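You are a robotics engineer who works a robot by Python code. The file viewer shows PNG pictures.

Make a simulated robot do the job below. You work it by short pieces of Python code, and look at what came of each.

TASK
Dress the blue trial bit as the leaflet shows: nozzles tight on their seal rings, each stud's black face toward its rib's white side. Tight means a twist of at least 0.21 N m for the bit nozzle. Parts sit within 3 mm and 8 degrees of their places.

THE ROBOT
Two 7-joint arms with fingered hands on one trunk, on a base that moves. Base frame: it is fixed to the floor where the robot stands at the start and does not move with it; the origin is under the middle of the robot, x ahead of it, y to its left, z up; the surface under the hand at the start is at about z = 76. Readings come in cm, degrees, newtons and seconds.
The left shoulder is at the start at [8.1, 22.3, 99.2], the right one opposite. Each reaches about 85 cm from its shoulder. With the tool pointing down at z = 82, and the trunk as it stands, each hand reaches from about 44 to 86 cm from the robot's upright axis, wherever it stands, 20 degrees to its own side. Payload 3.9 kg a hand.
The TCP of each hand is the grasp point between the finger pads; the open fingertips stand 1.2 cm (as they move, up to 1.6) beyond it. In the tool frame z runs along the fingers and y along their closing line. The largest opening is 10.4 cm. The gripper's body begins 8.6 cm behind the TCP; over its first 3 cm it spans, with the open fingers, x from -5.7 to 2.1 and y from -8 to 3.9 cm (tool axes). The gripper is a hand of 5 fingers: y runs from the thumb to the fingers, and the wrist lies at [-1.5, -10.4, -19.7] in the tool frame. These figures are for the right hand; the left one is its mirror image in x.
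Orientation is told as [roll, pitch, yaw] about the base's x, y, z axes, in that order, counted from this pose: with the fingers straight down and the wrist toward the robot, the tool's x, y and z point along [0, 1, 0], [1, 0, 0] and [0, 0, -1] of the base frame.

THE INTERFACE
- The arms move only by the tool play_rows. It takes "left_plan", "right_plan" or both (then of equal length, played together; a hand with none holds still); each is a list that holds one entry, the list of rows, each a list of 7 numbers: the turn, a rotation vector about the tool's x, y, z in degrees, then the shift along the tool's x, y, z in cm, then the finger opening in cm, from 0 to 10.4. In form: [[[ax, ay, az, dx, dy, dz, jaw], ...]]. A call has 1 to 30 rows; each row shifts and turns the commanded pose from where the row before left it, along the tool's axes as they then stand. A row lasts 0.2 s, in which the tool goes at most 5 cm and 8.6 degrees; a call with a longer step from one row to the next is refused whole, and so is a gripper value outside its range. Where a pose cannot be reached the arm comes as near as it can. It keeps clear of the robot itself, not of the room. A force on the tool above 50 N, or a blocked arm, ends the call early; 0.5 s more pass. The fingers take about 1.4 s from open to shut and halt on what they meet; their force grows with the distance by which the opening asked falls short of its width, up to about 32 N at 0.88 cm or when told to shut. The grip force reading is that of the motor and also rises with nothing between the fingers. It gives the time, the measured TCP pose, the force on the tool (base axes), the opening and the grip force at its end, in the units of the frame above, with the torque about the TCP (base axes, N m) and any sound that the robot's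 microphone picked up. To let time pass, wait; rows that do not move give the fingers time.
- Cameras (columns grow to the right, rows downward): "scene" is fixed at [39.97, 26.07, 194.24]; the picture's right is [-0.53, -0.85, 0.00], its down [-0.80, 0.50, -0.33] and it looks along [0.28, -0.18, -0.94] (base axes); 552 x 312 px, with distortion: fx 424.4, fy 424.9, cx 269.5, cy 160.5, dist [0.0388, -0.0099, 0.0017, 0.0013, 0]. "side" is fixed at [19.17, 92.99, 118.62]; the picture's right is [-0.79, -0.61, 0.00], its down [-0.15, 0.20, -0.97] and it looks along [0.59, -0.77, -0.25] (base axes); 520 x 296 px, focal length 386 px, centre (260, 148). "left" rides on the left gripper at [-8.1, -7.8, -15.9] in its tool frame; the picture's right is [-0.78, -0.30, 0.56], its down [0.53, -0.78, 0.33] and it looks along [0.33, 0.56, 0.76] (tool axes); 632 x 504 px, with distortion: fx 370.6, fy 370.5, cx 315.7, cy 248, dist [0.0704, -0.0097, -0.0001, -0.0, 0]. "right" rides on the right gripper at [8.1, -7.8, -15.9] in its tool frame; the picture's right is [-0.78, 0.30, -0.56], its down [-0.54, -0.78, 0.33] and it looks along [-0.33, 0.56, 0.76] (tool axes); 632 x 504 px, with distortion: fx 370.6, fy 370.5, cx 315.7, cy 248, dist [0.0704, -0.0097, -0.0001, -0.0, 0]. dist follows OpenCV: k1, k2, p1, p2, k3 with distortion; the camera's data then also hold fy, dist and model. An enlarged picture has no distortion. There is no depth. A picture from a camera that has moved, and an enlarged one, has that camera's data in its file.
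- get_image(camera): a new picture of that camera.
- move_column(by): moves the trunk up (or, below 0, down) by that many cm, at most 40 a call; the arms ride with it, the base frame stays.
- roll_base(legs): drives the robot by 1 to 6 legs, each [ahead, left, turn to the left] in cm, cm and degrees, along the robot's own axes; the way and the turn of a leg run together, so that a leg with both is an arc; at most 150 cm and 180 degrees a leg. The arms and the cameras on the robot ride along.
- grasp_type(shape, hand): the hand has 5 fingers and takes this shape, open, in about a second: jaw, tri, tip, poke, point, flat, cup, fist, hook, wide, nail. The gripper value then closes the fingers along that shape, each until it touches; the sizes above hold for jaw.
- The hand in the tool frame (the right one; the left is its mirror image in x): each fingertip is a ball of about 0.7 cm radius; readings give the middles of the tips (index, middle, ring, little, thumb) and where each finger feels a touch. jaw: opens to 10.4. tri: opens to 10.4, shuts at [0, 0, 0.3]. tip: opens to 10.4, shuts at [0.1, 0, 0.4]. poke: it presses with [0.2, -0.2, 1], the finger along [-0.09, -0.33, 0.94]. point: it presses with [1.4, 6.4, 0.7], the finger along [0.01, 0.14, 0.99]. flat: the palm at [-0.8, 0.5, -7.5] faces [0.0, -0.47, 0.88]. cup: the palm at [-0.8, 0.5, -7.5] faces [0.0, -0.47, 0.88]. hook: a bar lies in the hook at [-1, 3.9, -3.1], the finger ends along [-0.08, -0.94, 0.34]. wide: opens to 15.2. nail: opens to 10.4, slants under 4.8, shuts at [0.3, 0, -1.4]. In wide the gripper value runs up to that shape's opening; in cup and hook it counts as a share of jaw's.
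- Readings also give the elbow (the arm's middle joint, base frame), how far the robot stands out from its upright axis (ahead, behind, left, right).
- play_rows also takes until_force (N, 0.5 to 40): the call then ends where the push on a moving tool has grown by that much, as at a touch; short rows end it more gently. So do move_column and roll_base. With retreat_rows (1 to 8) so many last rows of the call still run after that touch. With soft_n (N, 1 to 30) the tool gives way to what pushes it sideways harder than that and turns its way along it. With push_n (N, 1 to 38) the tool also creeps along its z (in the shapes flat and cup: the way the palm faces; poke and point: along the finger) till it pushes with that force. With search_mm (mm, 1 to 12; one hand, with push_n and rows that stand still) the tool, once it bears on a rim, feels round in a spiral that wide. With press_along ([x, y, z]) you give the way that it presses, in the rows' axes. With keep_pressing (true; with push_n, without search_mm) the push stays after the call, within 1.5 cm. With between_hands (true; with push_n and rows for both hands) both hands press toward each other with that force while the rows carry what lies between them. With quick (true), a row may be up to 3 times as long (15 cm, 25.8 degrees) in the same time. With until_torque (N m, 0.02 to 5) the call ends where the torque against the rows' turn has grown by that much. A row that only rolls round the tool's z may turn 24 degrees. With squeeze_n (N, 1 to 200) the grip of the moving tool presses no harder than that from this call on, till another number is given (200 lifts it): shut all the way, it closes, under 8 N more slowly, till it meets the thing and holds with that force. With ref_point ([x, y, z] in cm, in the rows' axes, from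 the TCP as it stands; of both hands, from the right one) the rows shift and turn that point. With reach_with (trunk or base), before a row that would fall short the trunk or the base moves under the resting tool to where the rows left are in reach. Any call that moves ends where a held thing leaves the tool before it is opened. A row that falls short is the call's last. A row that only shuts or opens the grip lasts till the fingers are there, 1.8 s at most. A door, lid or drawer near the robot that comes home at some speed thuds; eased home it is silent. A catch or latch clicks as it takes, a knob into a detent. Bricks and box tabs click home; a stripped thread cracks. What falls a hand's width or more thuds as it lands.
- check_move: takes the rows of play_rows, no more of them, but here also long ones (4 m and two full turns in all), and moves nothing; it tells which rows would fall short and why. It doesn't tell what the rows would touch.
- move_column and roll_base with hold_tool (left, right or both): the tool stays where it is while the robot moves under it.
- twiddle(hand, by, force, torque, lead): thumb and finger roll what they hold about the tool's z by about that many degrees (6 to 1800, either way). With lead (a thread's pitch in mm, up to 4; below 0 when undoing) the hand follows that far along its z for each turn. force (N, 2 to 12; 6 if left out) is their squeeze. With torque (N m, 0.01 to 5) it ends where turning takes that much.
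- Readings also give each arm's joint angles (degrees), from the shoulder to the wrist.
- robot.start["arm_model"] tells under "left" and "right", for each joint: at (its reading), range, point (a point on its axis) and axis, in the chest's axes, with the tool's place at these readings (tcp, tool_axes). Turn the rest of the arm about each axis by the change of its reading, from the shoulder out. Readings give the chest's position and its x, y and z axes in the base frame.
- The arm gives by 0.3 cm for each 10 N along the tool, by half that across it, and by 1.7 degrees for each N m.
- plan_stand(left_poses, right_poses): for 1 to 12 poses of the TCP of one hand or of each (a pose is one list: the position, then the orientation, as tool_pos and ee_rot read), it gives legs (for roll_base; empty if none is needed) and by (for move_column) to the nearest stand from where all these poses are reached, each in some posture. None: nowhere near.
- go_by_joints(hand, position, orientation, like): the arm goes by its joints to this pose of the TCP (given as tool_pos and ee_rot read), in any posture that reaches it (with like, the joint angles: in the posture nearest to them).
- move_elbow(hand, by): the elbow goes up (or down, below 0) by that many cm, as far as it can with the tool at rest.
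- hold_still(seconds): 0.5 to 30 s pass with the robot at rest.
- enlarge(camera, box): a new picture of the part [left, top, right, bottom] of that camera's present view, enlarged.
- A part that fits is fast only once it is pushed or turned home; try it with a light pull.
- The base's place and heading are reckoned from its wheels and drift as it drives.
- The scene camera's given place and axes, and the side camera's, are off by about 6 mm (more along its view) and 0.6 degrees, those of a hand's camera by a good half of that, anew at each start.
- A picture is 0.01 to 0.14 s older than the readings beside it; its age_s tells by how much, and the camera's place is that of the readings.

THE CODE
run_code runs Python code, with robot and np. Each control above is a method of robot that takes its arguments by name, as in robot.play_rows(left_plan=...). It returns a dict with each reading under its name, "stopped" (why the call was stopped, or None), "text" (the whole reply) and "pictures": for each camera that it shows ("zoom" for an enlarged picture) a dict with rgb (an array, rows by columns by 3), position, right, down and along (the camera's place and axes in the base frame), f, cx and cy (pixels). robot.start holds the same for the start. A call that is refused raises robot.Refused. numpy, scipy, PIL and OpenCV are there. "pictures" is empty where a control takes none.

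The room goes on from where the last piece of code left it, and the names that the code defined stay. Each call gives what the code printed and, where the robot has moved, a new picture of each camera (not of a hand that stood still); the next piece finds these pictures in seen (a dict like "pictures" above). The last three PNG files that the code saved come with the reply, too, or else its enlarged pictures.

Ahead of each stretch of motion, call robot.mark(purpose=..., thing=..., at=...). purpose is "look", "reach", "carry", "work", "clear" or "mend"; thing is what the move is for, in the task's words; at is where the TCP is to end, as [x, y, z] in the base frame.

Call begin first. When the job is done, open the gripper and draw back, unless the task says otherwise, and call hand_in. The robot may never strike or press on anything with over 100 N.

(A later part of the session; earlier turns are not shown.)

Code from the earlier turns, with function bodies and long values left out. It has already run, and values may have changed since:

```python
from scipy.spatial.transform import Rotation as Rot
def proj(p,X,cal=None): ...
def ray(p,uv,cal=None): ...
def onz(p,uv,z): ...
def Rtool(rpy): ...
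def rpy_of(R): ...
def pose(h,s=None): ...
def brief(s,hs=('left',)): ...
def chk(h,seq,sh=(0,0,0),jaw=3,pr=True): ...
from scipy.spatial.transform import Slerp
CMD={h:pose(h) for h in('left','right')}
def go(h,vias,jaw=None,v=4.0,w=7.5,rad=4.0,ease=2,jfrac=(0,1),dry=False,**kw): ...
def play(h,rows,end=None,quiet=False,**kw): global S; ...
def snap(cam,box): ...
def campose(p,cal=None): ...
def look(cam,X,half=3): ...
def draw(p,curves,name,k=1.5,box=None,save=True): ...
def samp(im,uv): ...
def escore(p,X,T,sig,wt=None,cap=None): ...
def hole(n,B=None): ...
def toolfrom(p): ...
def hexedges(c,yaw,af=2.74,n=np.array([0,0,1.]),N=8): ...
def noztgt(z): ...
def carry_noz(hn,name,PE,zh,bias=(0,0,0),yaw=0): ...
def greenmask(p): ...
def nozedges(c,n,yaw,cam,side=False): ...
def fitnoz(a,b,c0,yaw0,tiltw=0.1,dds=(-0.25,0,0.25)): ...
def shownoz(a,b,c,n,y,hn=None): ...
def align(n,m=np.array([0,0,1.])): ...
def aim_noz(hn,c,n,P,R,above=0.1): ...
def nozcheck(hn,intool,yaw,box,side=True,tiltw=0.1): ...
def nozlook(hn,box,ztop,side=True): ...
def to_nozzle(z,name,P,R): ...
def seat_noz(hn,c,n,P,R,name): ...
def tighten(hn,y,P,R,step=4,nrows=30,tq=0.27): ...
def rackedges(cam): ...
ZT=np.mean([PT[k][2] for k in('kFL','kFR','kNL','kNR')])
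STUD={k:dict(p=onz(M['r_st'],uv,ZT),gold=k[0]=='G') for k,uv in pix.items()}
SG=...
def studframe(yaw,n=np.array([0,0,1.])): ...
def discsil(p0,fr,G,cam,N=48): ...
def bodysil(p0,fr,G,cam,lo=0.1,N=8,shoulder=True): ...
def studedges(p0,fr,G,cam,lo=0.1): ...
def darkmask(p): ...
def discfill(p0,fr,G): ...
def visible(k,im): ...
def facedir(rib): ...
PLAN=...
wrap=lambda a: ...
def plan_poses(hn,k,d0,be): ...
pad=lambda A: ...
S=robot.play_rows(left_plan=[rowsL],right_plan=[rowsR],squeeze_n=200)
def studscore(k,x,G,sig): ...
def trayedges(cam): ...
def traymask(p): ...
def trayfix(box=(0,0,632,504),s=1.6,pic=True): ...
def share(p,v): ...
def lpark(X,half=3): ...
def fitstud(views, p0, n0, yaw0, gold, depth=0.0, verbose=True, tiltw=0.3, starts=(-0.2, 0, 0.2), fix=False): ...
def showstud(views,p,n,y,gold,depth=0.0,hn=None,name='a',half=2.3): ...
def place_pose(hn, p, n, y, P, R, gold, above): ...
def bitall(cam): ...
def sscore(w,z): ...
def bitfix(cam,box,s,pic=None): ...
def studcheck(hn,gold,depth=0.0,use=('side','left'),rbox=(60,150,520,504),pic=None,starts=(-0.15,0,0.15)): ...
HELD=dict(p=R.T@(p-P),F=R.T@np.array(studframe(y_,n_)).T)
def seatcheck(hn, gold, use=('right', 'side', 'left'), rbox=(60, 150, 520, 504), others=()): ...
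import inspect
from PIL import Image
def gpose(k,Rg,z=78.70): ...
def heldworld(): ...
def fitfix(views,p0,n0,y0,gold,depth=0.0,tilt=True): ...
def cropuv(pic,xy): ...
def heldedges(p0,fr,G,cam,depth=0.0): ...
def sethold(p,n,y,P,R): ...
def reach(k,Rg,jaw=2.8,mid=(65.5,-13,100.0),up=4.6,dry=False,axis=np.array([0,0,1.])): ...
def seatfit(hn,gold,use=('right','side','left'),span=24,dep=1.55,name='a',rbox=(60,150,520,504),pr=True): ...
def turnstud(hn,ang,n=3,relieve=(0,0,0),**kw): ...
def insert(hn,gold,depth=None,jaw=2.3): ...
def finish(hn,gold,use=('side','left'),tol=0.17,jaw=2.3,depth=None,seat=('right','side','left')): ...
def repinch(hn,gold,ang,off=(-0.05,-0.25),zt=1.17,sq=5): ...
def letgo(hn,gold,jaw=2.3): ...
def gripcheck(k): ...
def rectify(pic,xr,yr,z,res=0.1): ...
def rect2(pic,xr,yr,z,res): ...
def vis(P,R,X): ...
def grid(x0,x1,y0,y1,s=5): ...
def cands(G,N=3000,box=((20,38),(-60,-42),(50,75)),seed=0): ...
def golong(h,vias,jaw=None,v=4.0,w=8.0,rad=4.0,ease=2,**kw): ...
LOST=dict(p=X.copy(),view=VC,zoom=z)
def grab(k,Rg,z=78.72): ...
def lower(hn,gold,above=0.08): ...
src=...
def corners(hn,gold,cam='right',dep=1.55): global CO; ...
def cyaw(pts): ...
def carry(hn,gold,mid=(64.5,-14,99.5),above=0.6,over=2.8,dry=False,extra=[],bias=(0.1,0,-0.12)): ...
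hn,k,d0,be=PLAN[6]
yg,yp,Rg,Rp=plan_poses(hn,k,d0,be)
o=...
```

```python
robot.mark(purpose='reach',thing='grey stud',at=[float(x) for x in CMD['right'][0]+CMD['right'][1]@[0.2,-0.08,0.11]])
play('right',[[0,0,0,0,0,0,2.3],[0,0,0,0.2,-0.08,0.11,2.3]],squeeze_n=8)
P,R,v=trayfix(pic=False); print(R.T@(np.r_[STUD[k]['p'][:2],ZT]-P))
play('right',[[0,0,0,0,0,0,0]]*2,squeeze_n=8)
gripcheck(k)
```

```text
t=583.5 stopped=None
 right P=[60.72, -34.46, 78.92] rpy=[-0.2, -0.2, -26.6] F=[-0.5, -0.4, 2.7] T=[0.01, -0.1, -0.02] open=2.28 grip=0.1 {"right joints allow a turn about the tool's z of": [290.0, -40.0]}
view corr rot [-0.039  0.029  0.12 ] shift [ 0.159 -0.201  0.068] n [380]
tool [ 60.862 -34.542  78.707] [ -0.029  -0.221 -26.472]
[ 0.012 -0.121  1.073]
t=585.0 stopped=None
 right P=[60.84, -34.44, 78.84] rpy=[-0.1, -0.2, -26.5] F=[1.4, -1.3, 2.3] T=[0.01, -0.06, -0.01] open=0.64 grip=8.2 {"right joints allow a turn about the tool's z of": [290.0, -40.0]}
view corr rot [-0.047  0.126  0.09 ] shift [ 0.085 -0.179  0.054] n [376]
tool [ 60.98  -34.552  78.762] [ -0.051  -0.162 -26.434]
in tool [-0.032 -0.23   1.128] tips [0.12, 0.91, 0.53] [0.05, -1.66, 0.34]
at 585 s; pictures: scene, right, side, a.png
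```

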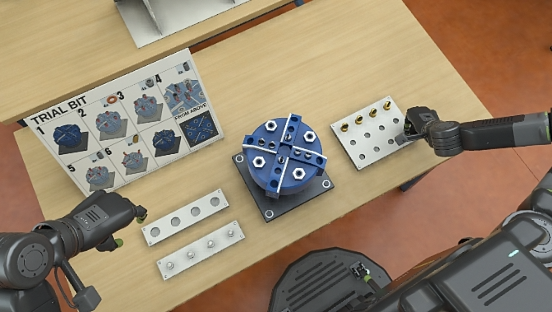

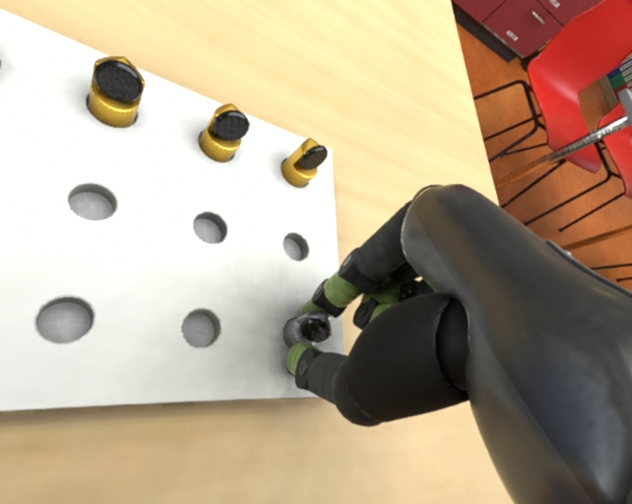

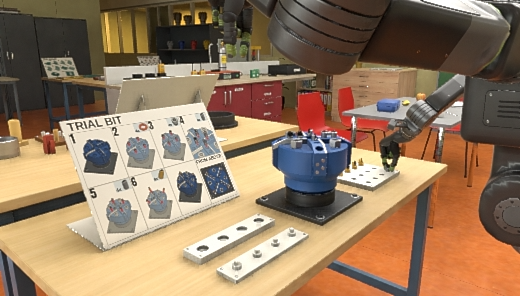

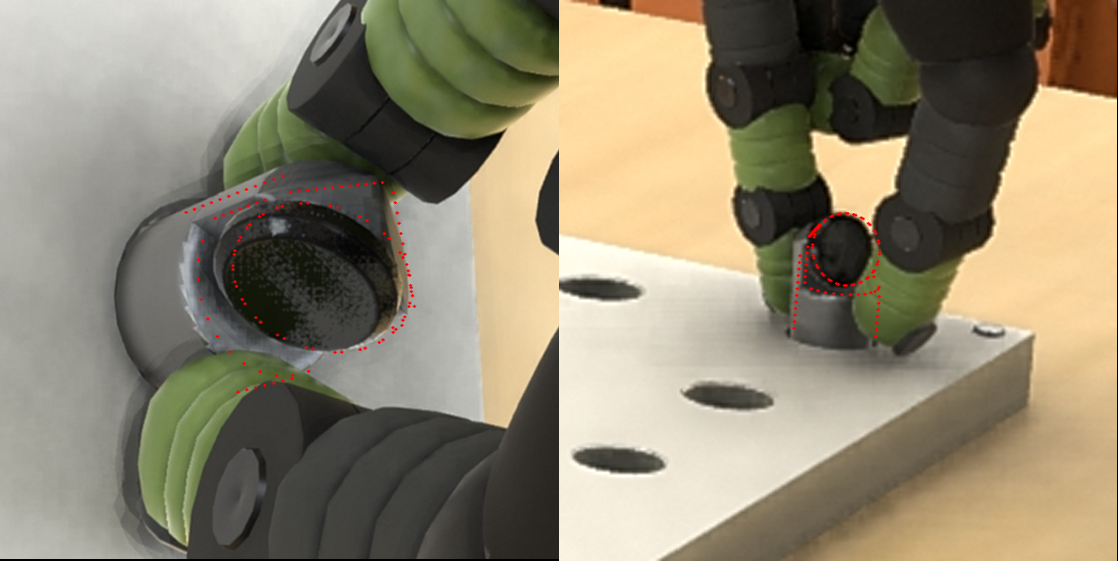

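```python
robot.mark(purpose='carry',thing='grey stud',at=[float(x) for x in hole(hn)[0]+[0,0,1.1]])
P,R=CMD['right']; d=R.T@np.array([-0.05,0.05,0.5])
play('right',[[0,0,0,*map(float,d),0]]+[[0,0,0,0,0,-0.6,0]]*2+[[0]*7]*2)
def heldcheck(gold,use=('side',),fix=None):
    P,R,v=trayfix(pic=False) if fix is None else fix
    p0=P+R@HELD['p']; Fw=R@HELD['F']; n0=Fw[:,2]; f0=align(n0)@Fw[:,0]; y0=np.degrees(np.arctan2(f0[1],f0[0]))
    views=[(share(look('right',p0+n0*0.7,2.6),v),1)]+[(look(c,p0+n0*0.7),1) for c in use]
    p,n,y=fitstud(views,p0,n0,y0,gold,0,starts=(-0.1,0.1)); showstud(views,p,n,y,gold,0,None,half=3)
    print('in tool',R.T@(p-P),R.T@n,'tips',S['right_fingertips'][0],S['right_fingertips'][4]); return p,n,y,P,R
o_=heldcheck(False)
```

```text
t=586.4 stopped=None
 right P=[60.76, -34.16, 80.36] rpy=[-0.1, 0.0, -26.4] F=[-0.2, 0.2, -0.1] T=[-0.02, -0.01, -0.02] open=0.84 grip=8.2 {"right joints allow a turn about the tool's z of": [290.0, -40.0]}
view corr rot [0.017 0.072 0.051] shift [ 0.074 -0.039 -0.13 ] n [397]
tool [ 60.69  -34.249  80.313] [ -0.011  -0.028 -26.395]
   [ 60.643 -33.933  79.263] [-0.036  0.006  0.999] 146.8 -1250.4
   [ 60.61  -33.914  79.257] [-0.017 -0.009  1.   ] 146.5 -1268.5
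in tool [ 0.264 -0.221  1.057] [-0.015 -0.011 -1.   ] tips [0.19, 1.02, 0.43] [0.04, -1.56, 0.35]
at 586 s; pictures: scene, right, side, a.png
```

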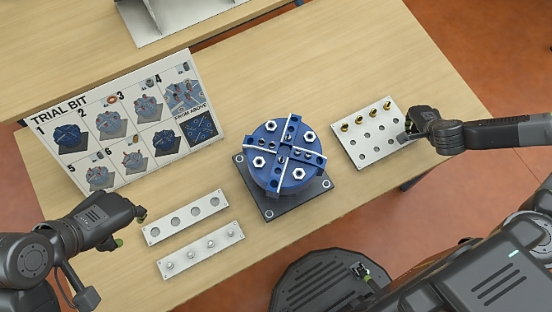

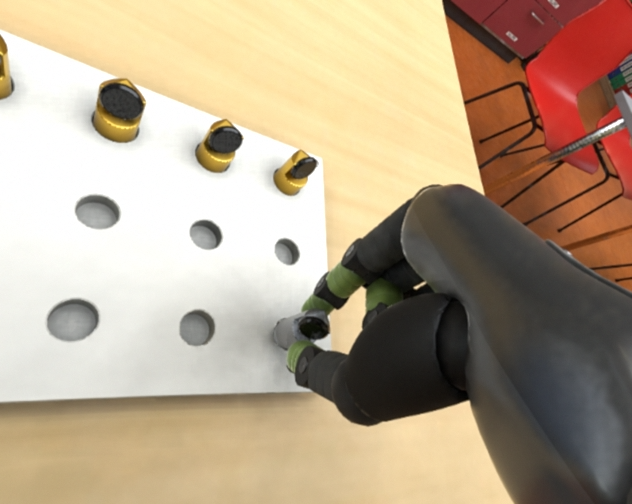

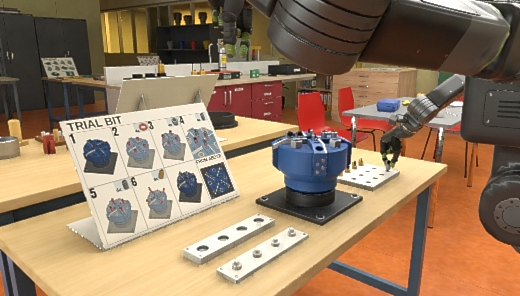

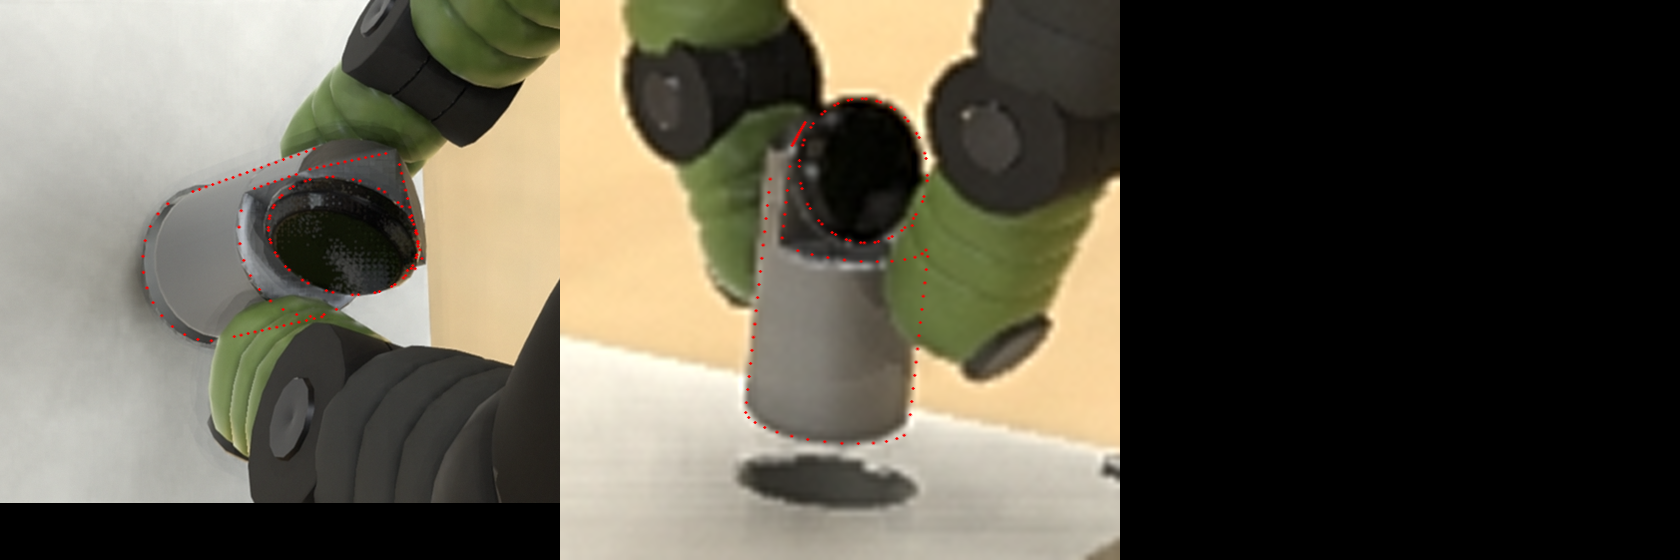

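```python
def creep(t=1.5):
    global S
    bx=[265,290,355,362]; a=robot.enlarge(camera='right',box=bx)['pictures']['zoom']['rgb']
    S=robot.hold_still(seconds=t); b=robot.enlarge(camera='right',box=bx)['pictures']['zoom']['rgb']
    Image.fromarray(np.hstack([a,b,np.clip(128+3*(a.astype(int)-b),0,255).astype(np.uint8)])).save('a.png'); brief(S,('right',))
creep()
```

```text
t=587.9 stopped=None
 right P=[60.75, -34.16, 80.35] rpy=[-0.1, 0.0, -26.4] F=[-0.2, -0.2, -0.3] T=[-0.01, -0.01, 0.0] open=0.85 grip=8.4
at 588 s; pictures: scene, side, a.png
```

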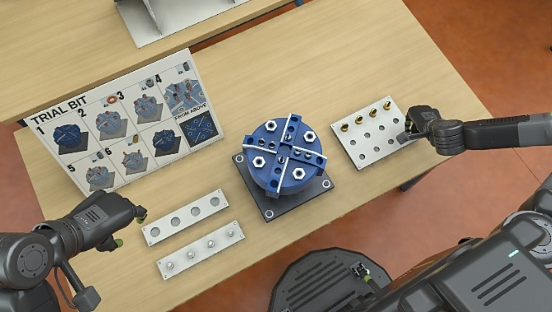

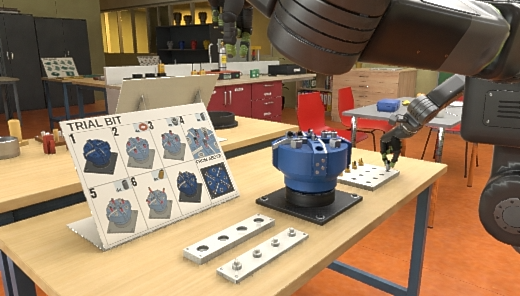

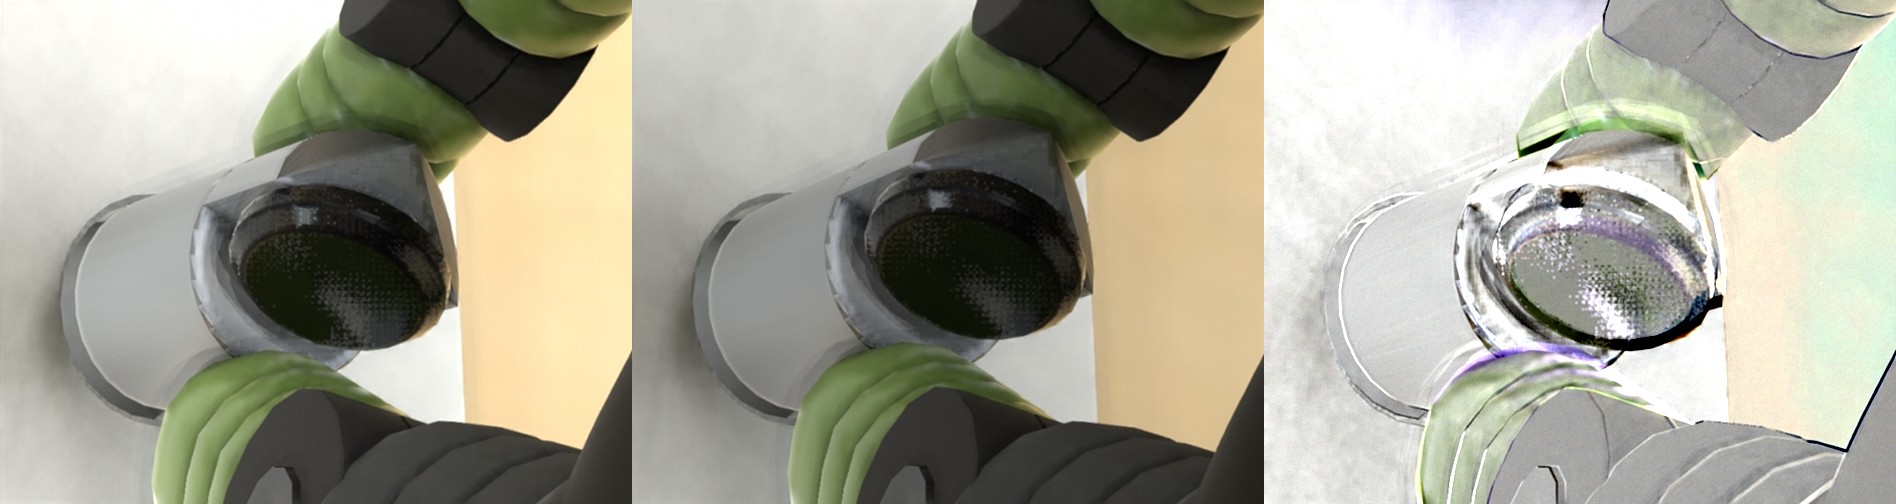

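```python
p,n,y,P,R=o_; sethold(p,np.array([0,0,1.]),y,P,R); HELD['p'][:2]=[0.18,-0.2]
carry(hn,False,mid=(69,-15,99.5),over=3.0,dry=True)
carry(hn,False,mid=(69,-15,99.5),over=3.0)
if not S['stopped']: p,n,y,P,R=studcheck(hn,False,starts=(-0.1,0.1))
```

```text
21 rows; every row is in reach
t=592.8 stopped=None
 right P=[73.41, -1.66, 97.45] rpy=[0.3, -0.2, -131.4] F=[-0.6, 0.4, -0.4] T=[-0.03, -0.06, -0.04] open=0.85 grip=8.2 {"right joints allow a turn about the tool's z of": [170.0, -180.0]}
  err [-0.144  0.086 -0.006] [-0.335 -0.12  -0.145]
view corr rot [0.061 0.056 0.013] shift [ 0.251 -0.174  0.076] n [419]
view corr rot [-0.143 -0.079 -0.041] shift [0.11  0.062 0.044] n [803]
   [74.063 -2.049 96.293] [ 0.045 -0.044  0.998] 37.0 -1728.3
   [74.074 -2.064 96.293] [ 0.038 -0.036  0.999] 37.0 -1748.3
tool [73.676 -1.912 97.283] [   0.407   -0.253 -131.429] | tip lateral [ 0.223 -0.321  0.   ] height 0.5 tilt [ 2.042  2.167 -0.   ] yaw err -4.6 | in tool [ 0.392 -0.153  0.992] [ 0.059  0.006 -0.998]
at 593 s; pictures: scene, right, side, a.png
```

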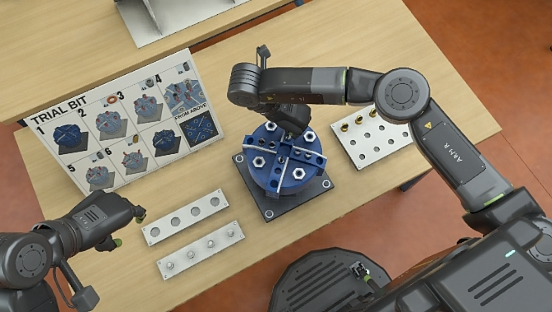

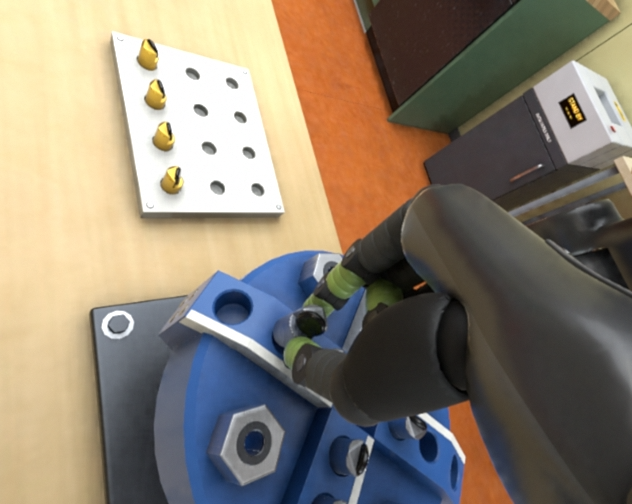

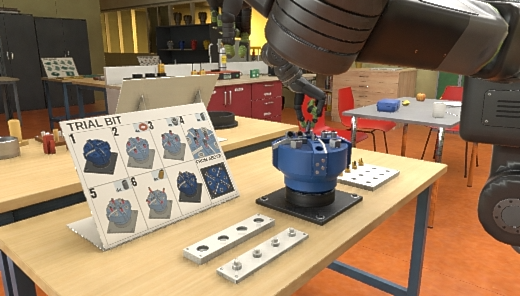

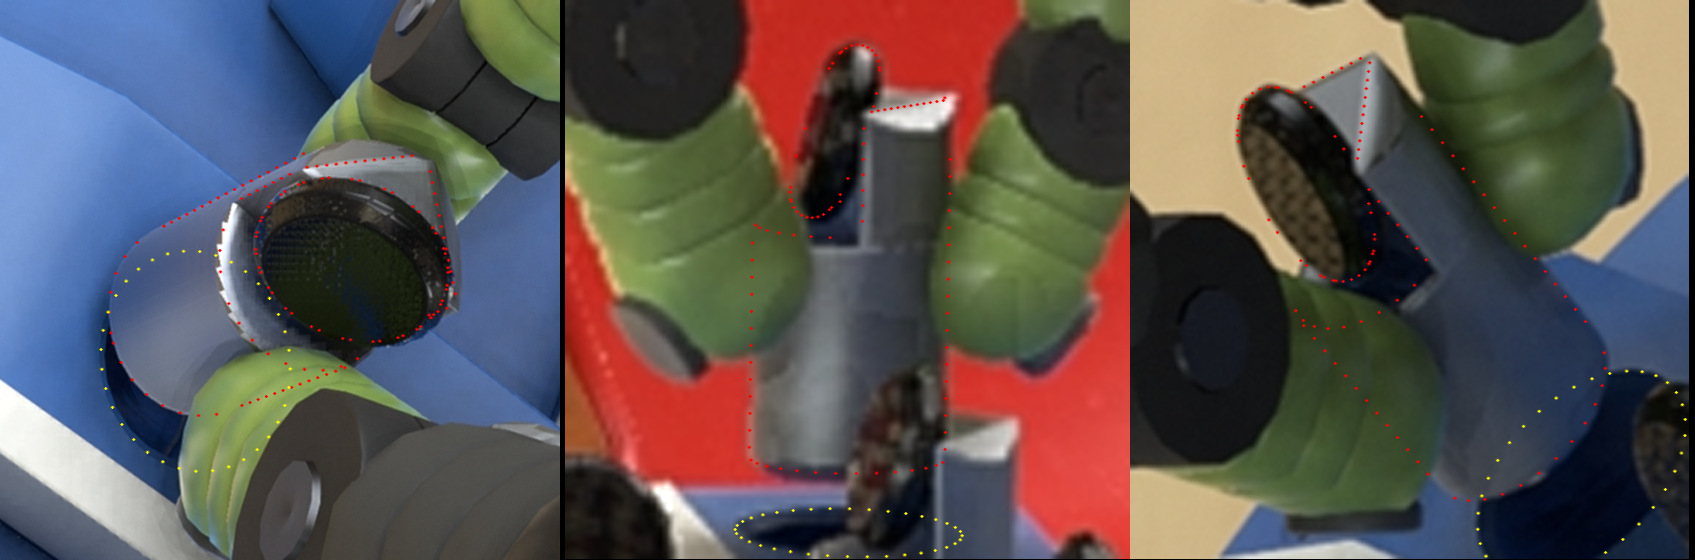

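```python
sethold(p,n,y,P,R); finish(hn,False,tol=0.25)
```

```text
t=594.5 stopped=None
 right P=[73.06, -1.4, 97.17] rpy=[3.2, -0.2, -126.8] F=[0.0, -0.2, -0.6] T=[-0.01, 0.0, 0.02] open=0.85 grip=7.8 {"right joints allow a turn about the tool's z of": [170.0, -170.0]}
  err [-0.312  0.163  0.323] [ 0.23   0.058 -0.001]
view corr rot [-0.111  0.072  0.081] shift [ 0.282 -0.254 -0.01 ] n [429]
view corr rot [-0.109 -0.107 -0.021] shift [ 0.081 -0.     0.028] n [782]
   [73.67  -1.803 96.013] [ 0.004 -0.001  1.   ] 43.5 -1629.0
   [73.671 -1.798 96.018] [ 0.003 -0.003  1.   ] 43.4 -1628.4
tool [73.26  -1.693 97.019] [   3.434   -0.461 -126.711] | tip lateral [-0.153 -0.087  0.   ] height 0.21 tilt [ 0.085  0.215 -0.   ] yaw err 1.9 | in tool [ 0.334 -0.165  1.027] [ 0.064  0.007 -0.998]
t=596.0 stopped=None
 right P=[73.23, -1.34, 96.17] rpy=[3.2, -0.3, -126.8] F=[-1.7, -0.6, 0.1] T=[-0.01, 0.01, 0.01] open=0.85 grip=7.7 {"right joints allow a turn about the tool's z of": [170.0, -170.0]}
t=597.9 stopped=None
 right P=[73.14, -1.34, 96.22] rpy=[3.2, -0.2, -126.8] F=[0.2, -1.3, 0.2] T=[0.0, -0.03, 0.01] open=2.2 grip=0.1 {"right joints allow a turn about the tool's z of": [170.0, -170.0]}
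view corr rot [0.055 0.059 0.062] shift [ 0.236 -0.243  0.017] n [391]
view corr rot [-0.133 -0.027 -0.052] shift [0.122 0.046 0.049] n [739]
FR2 yaw err 1.0 per view [(np.float64(-4.0), 455, 72), (np.float64(4.0), 543, 24), (np.float64(1.0), 468, 101)] shifts [0.03, 0.02, 0.03]
at 598 s; pictures: scene, right, side, a.png, b.png
```

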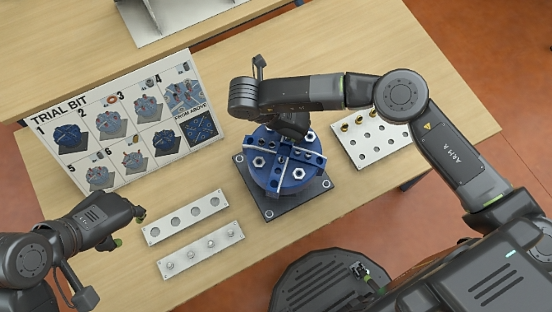

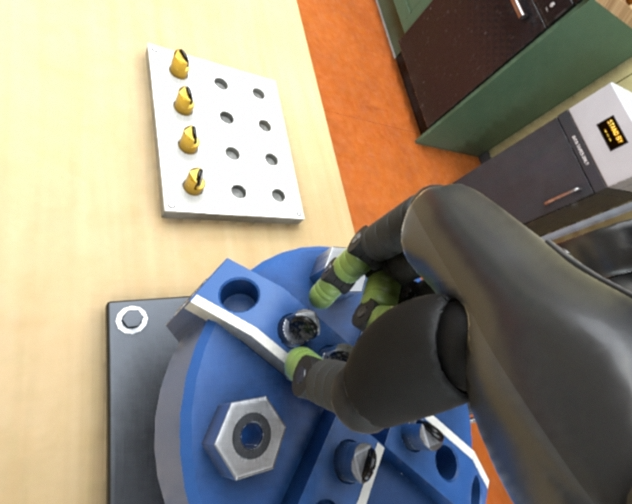

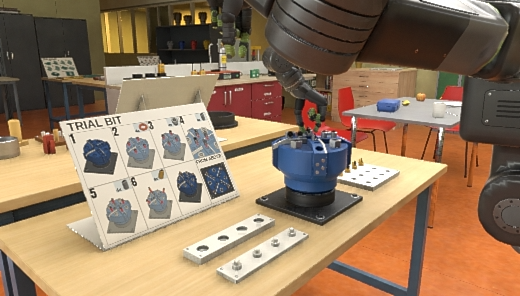

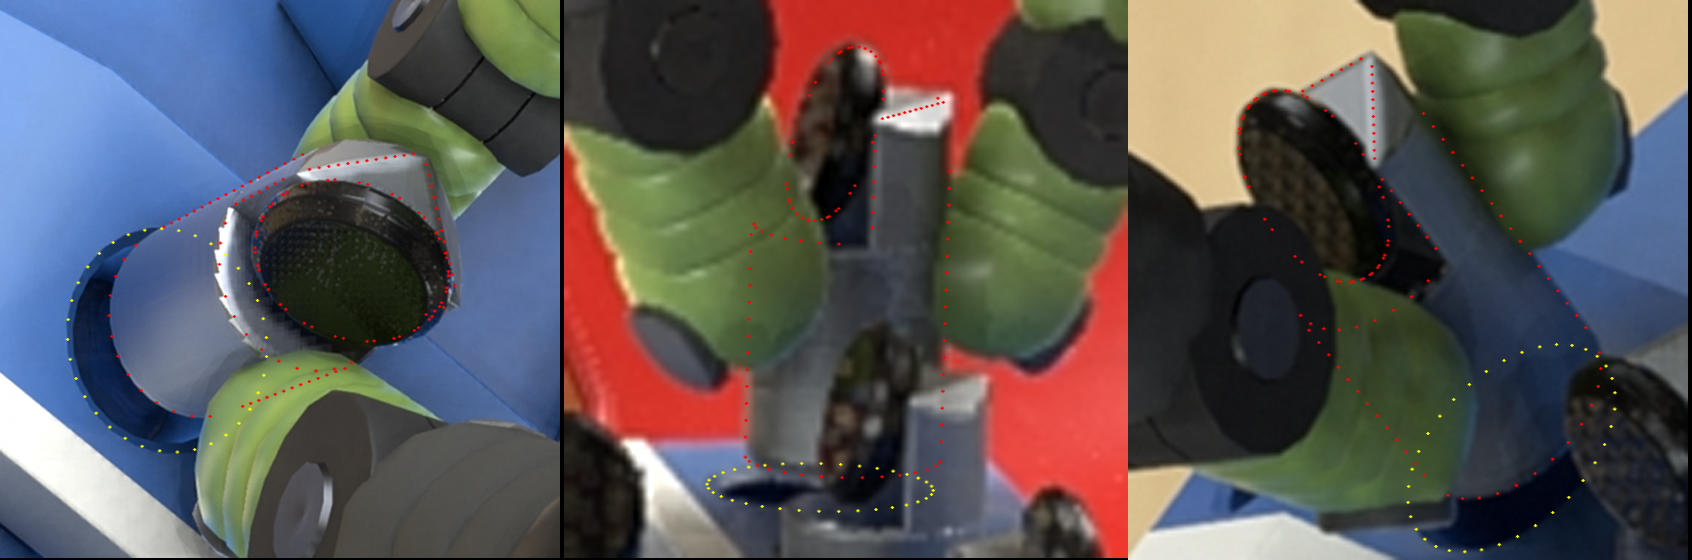

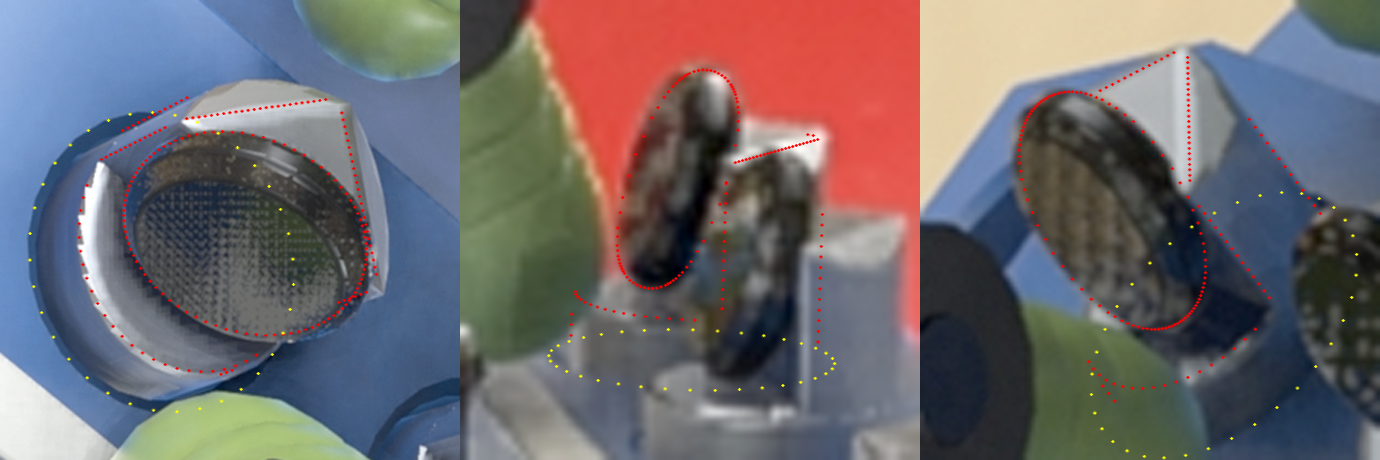

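```python
corners(hn,False); cyaw([(400+(x-230)*1.8-30,400+(y-230)*1.8+12) for x,y in((182,122),(385,292),(345,102))])
# pose of the stud on the floor from the earlier zoom
z=LOST['zoom']; b0=onz(z,(603/2,524/2),0); best=[]
for yy in range(-40,60,4):
    p0=b0+[0,0,0.8]; X,T,W=heldedges(p0,studframe(yy),SG[False],campose(z)[1],0)
    best.append(max((escore(z,X+[a,b_,0],T,0.9,W)/W.sum(),yy,a,b_) for a in np.arange(-0.5,0.5,0.06) for b_ in np.arange(-0.4,0.4,0.06)))
print(b0,sorted(best)[::-1][:4]); print(robot.start['stands out'],robot.start['chest position'],robot.start['chest axes'],robot.start['trunk travel left (down, up)'])
bx,by_,bh=S['robot x, y, heading']
for pit,zt in((15,2.4),(12,2.8),(20,1.9)):
    print('pitch',pit,'z',zt,' cols y=-20..-38')
    for dx in range(30,7,-2):
        print('%3d'%dx,''.join('#' if robot.plan_stand(right_poses=[[bx+dx,by_+dy,zt,0,pit,10]])['legs']==[] else '.' for dy in range(-20,-39,-2)))
```

```text
view corr rot [0.041 0.063 0.049] shift [ 0.236 -0.24   0.016] n [348]
chord err 0.3 len 1.6 mid [-0.041 -0.005  0.   ] apex err 0.6 0.8
[-17.674 -70.576   0.   ] [(np.float64(3.359319269465194), 0, np.float64(0.28), np.float64(0.07999999999999996)), (np.float64(3.3539118983485636), 4, np.float64(0.28), np.float64(0.07999999999999996)), (np.float64(3.3375258627718782), -4, np.float64(0.28), np.float64(0.07999999999999996)), (np.float64(3.307803044185156), 8, np.float64(0.28), np.float64(0.07999999999999996))]
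[62.8, 43.9, 48.5, 44.3] [4.45, 0.12, 100.15] [[0.9679, -0.0001, -0.2514], [0.0, 1.0, -0.0003], [0.2514, 0.0003, 0.9679]] [-12.5, 26.6]
pitch 15 z 2.4  cols y=-20..-38
 30 ..........
 28 ..........
 26 #.........
 24 .##.......
 22 ..##......
 20 ..##......
 18 ...#......
 16 ..........
 14 ..........
 12 ..........
 10 ..........
  8 ..........
pitch 12 z 2.8  cols y=-20..-38
 30 ..........
 28 #.........
 26 .##.......
 24 .###......
 22 ..##......
 20 ...#......
 18 ...#......
 16 ..........
 14 ..........
 12 ..........
 10 ..........
  8 ..........
pitch 20 z 1.9  cols y=-20..-38
 30 ..........
 28 ..........
 26 ..........
 24 ..........
 22 .#........
 20 ..#.......
 18 ..........
 16 ..........
 14 ..........
 12 ..........
 10 ..........
  8 ..........
at 598 s; pictures: scene, side, a.png
```

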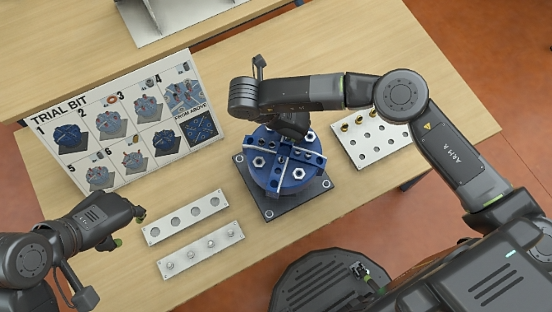

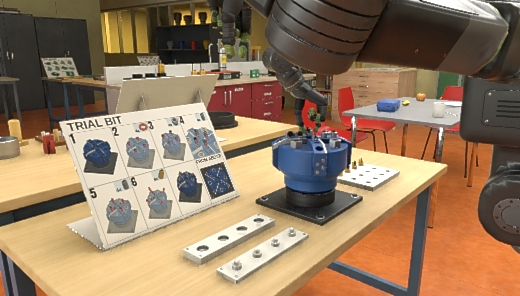

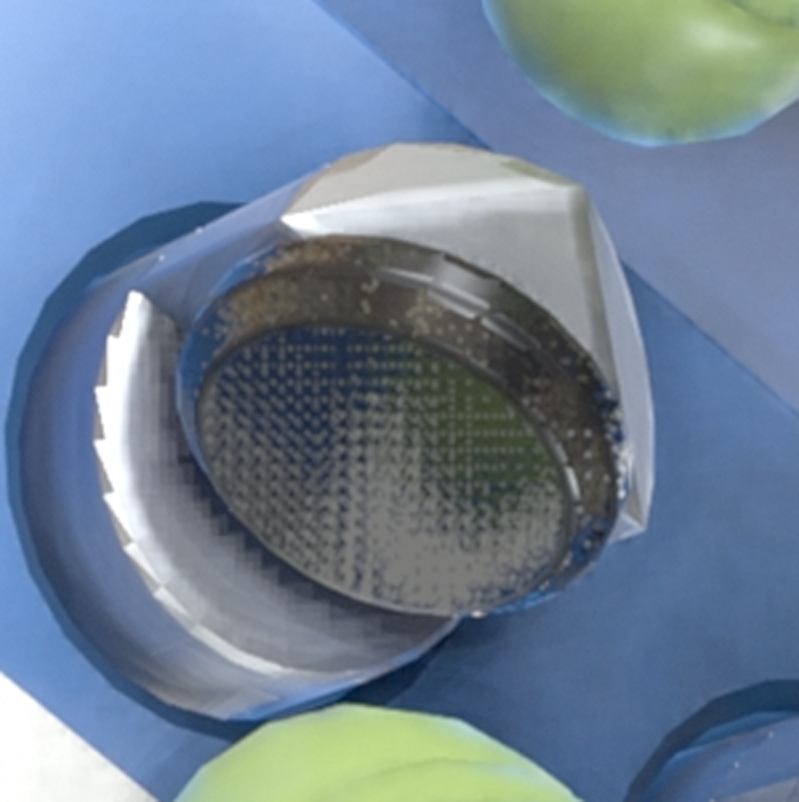

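```python
print(S['right_joint angles'],S['robot x, y, heading'],S['left_tool_pos'],S['left_ee_rot'])
HOME=dict(base=list(S['robot x, y, heading']),left=pose('left'),travel=S['trunk travel left (down, up)'],chest=S['chest position'])
# can the hole be served with the grip that the floor allows (index on the face, hand pitched)?
for yw in(-138,-125,-110):
    chk('right',[((70,2,102),-125),(hole('NL2')[0]+[0,0,5],Rtool([0,12,yw])),(hole('NL2')[0]+[0,0,1.1],Rtool([0,12,yw]))])
CMD['right']=pose('right'); P,R=CMD['right']
vias=[(P+[0,0,5],R),((70,-14,101),-90),((64,-30,98),0)]
go('right',vias,jaw=3.2,rad=3,dry=True)
robot.mark(purpose='clear',thing='grey stud',at=[64,-30,98])
go('right',vias,jaw=3.2,rad=3,jfrac=(0.3,0.8),squeeze_n=200)
robot.mark(purpose='mend',thing='dropped grey stud',at=[-17.4,-70.5,2.0])
S=robot.roll_base(legs=[[-64.3,-50.0,0]]); brief(S,('right','left')); print(S['robot x, y, heading'],S['stands out'],S['right_joint angles'])
```

```text
[99.4, -1.4, -113.5, 57.4, -71.8, 112.0, 2.4] [24.34, 5.12, 0.1] [64.37, 40.25, 118.04] [0.1, 0.2, -70.8]
   every row is in reach
   every row is in reach
   every row is in reach
21 rows; every row is in reach
t=603.1 stopped=None
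 right P=[64.0, -30.08, 97.98] rpy=[-0.1, 0.0, -0.1] F=[-0.6, -0.6, 0.3] T=[-0.01, 0.02, 0.01] open=3.31 grip=0.1 {"right joints allow a turn about the tool's z of": [320.0, -20.0]}
  err [ 0.   -0.08 -0.02] [-0.1  0.  -0.1]
t=607.6 stopped=None
 right P=[1.7, -79.81, 97.98] rpy=[-0.2, 0.1, 0.8] F=[0.2, 0.1, -0.1] T=[0.01, 0.0, 0.02] open=3.31 grip=0.0
 left P=[0.73, -9.68, 117.99] rpy=[0.0, 0.2, -70.0] F=[0.1, -0.6, 0.6] T=[0.02, 0.0, 0.0] open=3.74 grip=0.0 
[-38.45, -44.99, 1.4] [46.7, 36.5, 59.5, 61.7] [123.8, 87.6, -125.4, 129.0, -118.3, 60.2, -130.6]
at 608 s; pictures: scene, right, left, side
```

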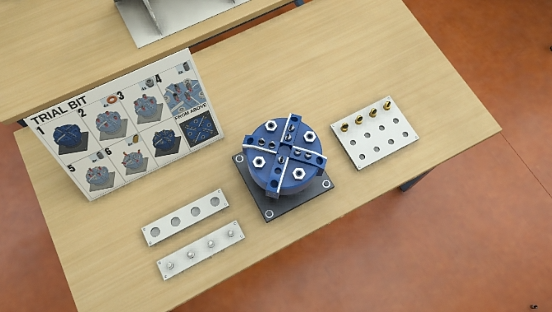

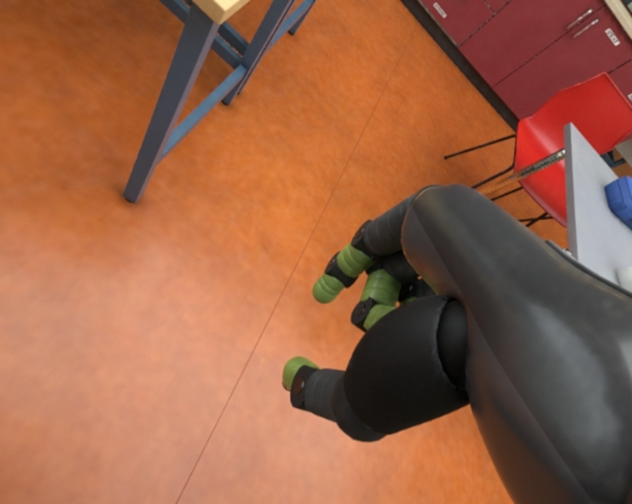

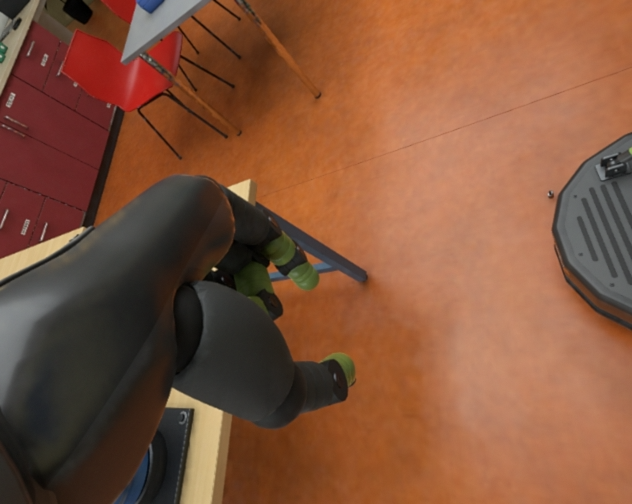

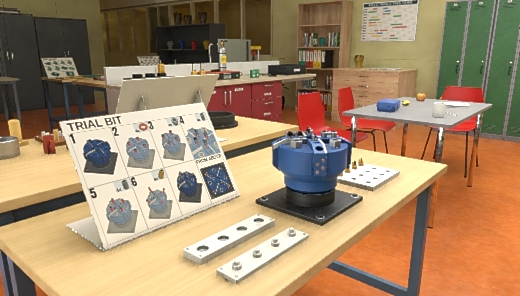

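```python
def floorstud(cam,guess,half=6,yaws=range(-30,41,4),span=0.5,name='a'):
    z=look(cam,guess+[0,0,1.5],half); cp=campose(z)[1]; D=np.linalg.norm(cp-guess); sig=round(max(0.9,0.02*z['f']/D),1); best=[]
    for yy in yaws:
        X,T,W=heldedges(guess+[0,0,0.8],studframe(yy),SG[False],cp,0); W=W*samp(greenmask(z),proj(z,X))
        best.append(max((escore(z,X+[a,b_,0],T,sig,W)/W.sum(),yy,a,b_) for a in np.arange(-span,span,span/10) for b_ in np.arange(-span,span,span/10)))
    s,yy,a,b_=max(best); q=guess+[a,b_,0]; X,T,W=heldedges(q+[0,0,0.8],studframe(yy),SG[False],cp,0); u=proj(z,q+[0,0,1.6]); h=3*z['f']/D
    draw(z,[(X[W>0][::2],(0,255,255))],name,300/h,box=[u[0]-h,u[1]-h,u[0]+h,u[1]+h]); print(q,yy,[(round(t[0],2),t[1]) for t in sorted(best)[::-1][:4]]); return q,yy
z=snap('left',[520,170,580,218]); Image.fromarray(z['rgb']).save('b.png')
im=z['rgb'].astype(int); m=(im.sum(2)<150)&(np.arange(im.shape[1])[None,:]<im.shape[1]*0.55); ys_,xs_=np.nonzero(m); g=onz(z,(xs_.mean(),ys_.mean()),2.3); g[2]=0; print(g)
q,yq=floorstud('left',g,span=1.2)
AM=robot.start['arm_model']['right']
def fk(qd,chest=None):
    Rr=np.eye(3); t=np.zeros(3); pts=[]
    for a0,a,p_,ax_ in zip(AM['at'],qd,AM['point'],AM['axis']):
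        p_=np.array(p_); pts.append(Rr@p_+t); D=Rot.from_rotvec(np.array(ax_)/np.linalg.norm(ax_)*np.radians(a-a0)).as_matrix(); t=t+Rr@(p_-D@p_); Rr=Rr@D
    P=Rr@np.array(AM['tcp'])+t; R=Rr@np.array(AM['tool_axes']).T
    cp,ca=chest or (np.array(S['chest position']),np.array(S['chest axes']).T)
    return cp+ca@P,ca@R,[cp+ca@p_ for p_ in pts]
P_,R_,pts=fk(S['right_joint angles']); print(P_,pose('right')[0],rpy_of(R_),pts[1],pts[3],S['right_elbow'])
```

```text
[-16.081 -70.693   0.   ]
[-16.201 -71.173   0.   ] 2 [(np.float64(4.03), 2), (np.float64(3.97), -2), (np.float64(3.95), 6), (np.float64(3.89), 10)]
[  1.342 -80.008  98.072] [  1.7  -79.81  97.98] [-0.067 -0.052  0.828] [-36.615 -67.805 118.917] [ -32.828 -100.397  119.554] [-32.35, -100.13, 119.65]
at 608 s; pictures: b.png, a.png
```

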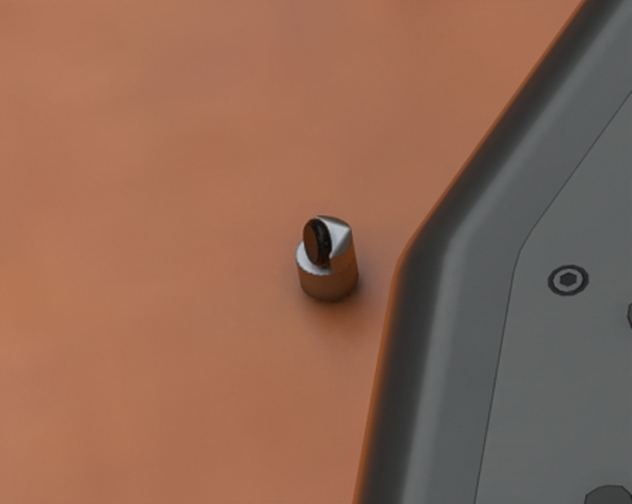

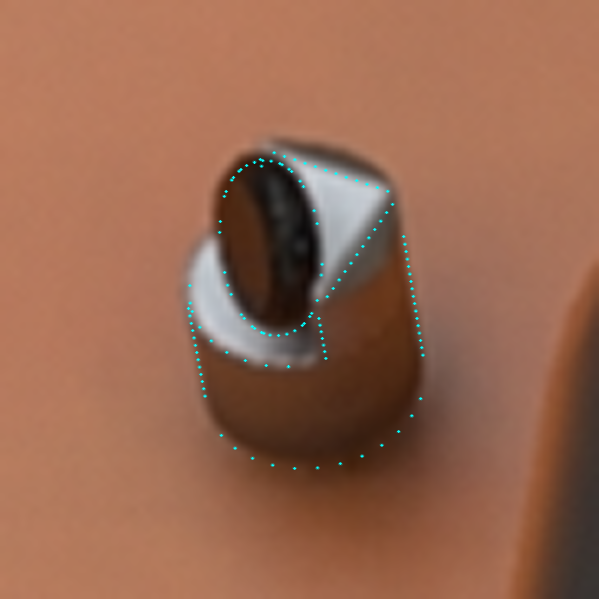

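```python
robot.mark(purpose='mend',thing='dropped grey stud',at=[-16.2,-71.2,2.0])
S=robot.move_column(by=-30.8); brief(S,('right','left')); print(S['stopped'],S['robot x, y, heading'],S['stands out'],S['trunk travel left (down, up)'],S['chest position'],S['chest axes'],S['right_joint angles'])
P_,R_,pts=fk(S['right_joint angles']); print(P_-pose('right')[0],'shoulder',pts[1])
```

```text
t=612.1 stopped=None
 right P=[2.39, -79.84, 58.99] rpy=[-0.1, 11.5, 0.8] F=[0.2, 0.5, 0.1] T=[0.03, -0.01, 0.0] open=3.31 grip=0.0
 left P=[0.59, -9.72, 87.6] rpy=[0.0, 0.6, -69.7] F=[-0.4, 0.3, 0.6] T=[0.01, 0.01, -0.01] open=3.74 grip=0.0 {'right hand out of reach, approached as far as the arm can': 'row 1'}
None [-38.47, -44.99, 1.4] [46.6, 46.6, 60.8, 61.6] [0.0, 39.1] [-26.75, -45.1, 84.65] [[0.8589, 0.0164, -0.5118], [-0.0191, 0.9998, -0.0001], [0.5118, 0.0099, 0.8591]] [91.3, 104.4, -70.2, 143.6, -111.9, 60.7, -132.5]
[-0.298  0.044  0.279] shoulder [-23.122 -67.374  82.756]
at 612 s; pictures: scene, right, left, side
```

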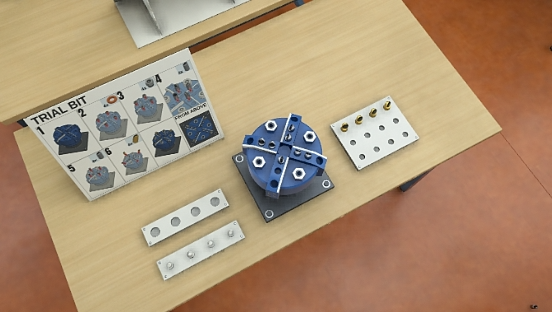

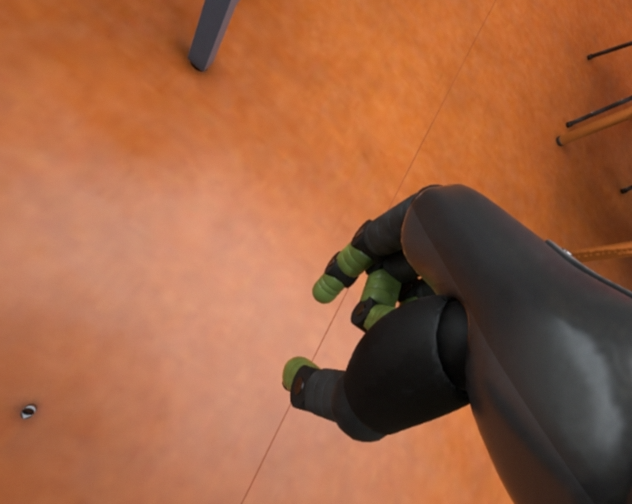

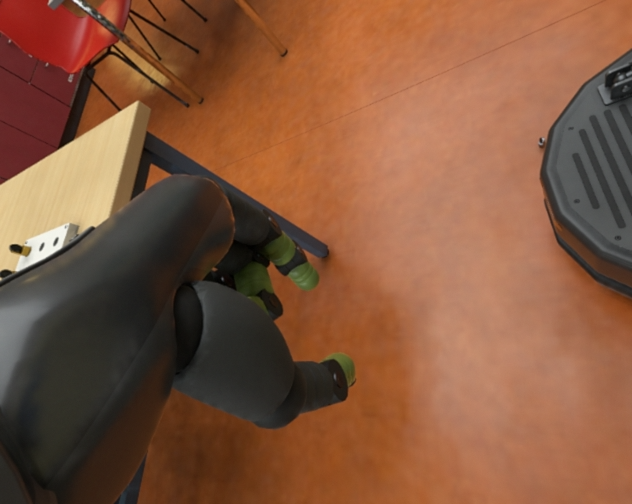

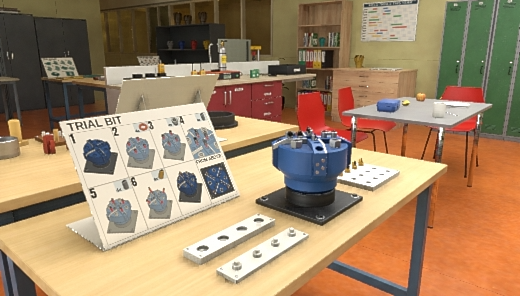

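```python
q,yq=floorstud('right',q,span=1.2)
from scipy.optimize import least_squares
LO=np.array(AM['range'])[:,0]; HI=np.array(AM['range'])[:,1]
def ik(P,R,q0,wq=0.002):
    q0=np.clip(np.array(q0,float),LO+0.5,HI-0.5)
    def f(x):
        p,r,_=fk(x); return np.r_[p-P,np.degrees(Rot.from_matrix(r@R.T).as_rotvec())*0.3,wq*(x-q0)]
    r=least_squares(f,q0,bounds=(LO,HI)); return r.x,np.linalg.norm(r.fun[:3]),np.linalg.norm(r.fun[3:6])/0.3
for pit in(0,4,8,12):
    Rt=Rtool([0,pit,2]); x,e1,e2=ik(q+[0,0,1.85],Rt,[30,5,0,15,0,0,0]); print(pit,x.round(0),round(e1,2),round(e2,2))
    o=chk('right',[(q+[5,-5,35],Rt),(q+[0,0,10],Rt),(q+[0,0,4],Rt),(q+[0,0,1.85],Rt)],pr=False); print('   ',o['text'].split('\n')[0][:300])
```

```text
[-15.841 -70.933   0.   ] -6 [(np.float64(2.8), -6), (np.float64(2.78), -2), (np.float64(2.78), 10), (np.float64(2.77), 14)]
0 [12.  7. -5. 33.  0. 23.  8.] 0.0 0.0
    right hand would fall short: row 1, 2, 3, 4 (row 1: joint 4 at its end (1 is at the shoulder); short by 26.6 cm and 12.0 degrees; no clear posture reaches the last pose from here; with reach_with the robot looks for a place from which the rows are in reach)
4 [10.  8. -7. 39.  2. 15.  8.] 0.0 0.0
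    right hand would fall short: row 1, 2, 3, 4 (row 1: joint 4 at its end (1 is at the shoulder); short by 26.5 cm and 7.0 degrees; another posture of the arm reaches the last pose; with reach_with the robot looks for a place from which the rows are in reach)
8 [10.  8. -8. 43.  4.  8.  8.] 0.0 0.0
    right hand would fall short: row 1, 2, 3, 4 (row 1: joint 4 at its end (1 is at the shoulder); short by 26.5 cm and 4.0 degrees; another posture of the arm reaches the last pose; with reach_with the robot looks for a place from which the rows are in reach)
12 [ 10.   9. -10.  45.   6.   1.   7.] 0.0 0.0
    right hand would fall short: row 1, 2, 3, 4 (row 1: joint 4 at its end (1 is at the shoulder); short by 26.5 cm and 1.0 degrees; another posture of the arm reaches the last pose; with reach_with the robot looks for a place from which the rows are in reach)
at 612 s; pictures: scene, side, a.png
```

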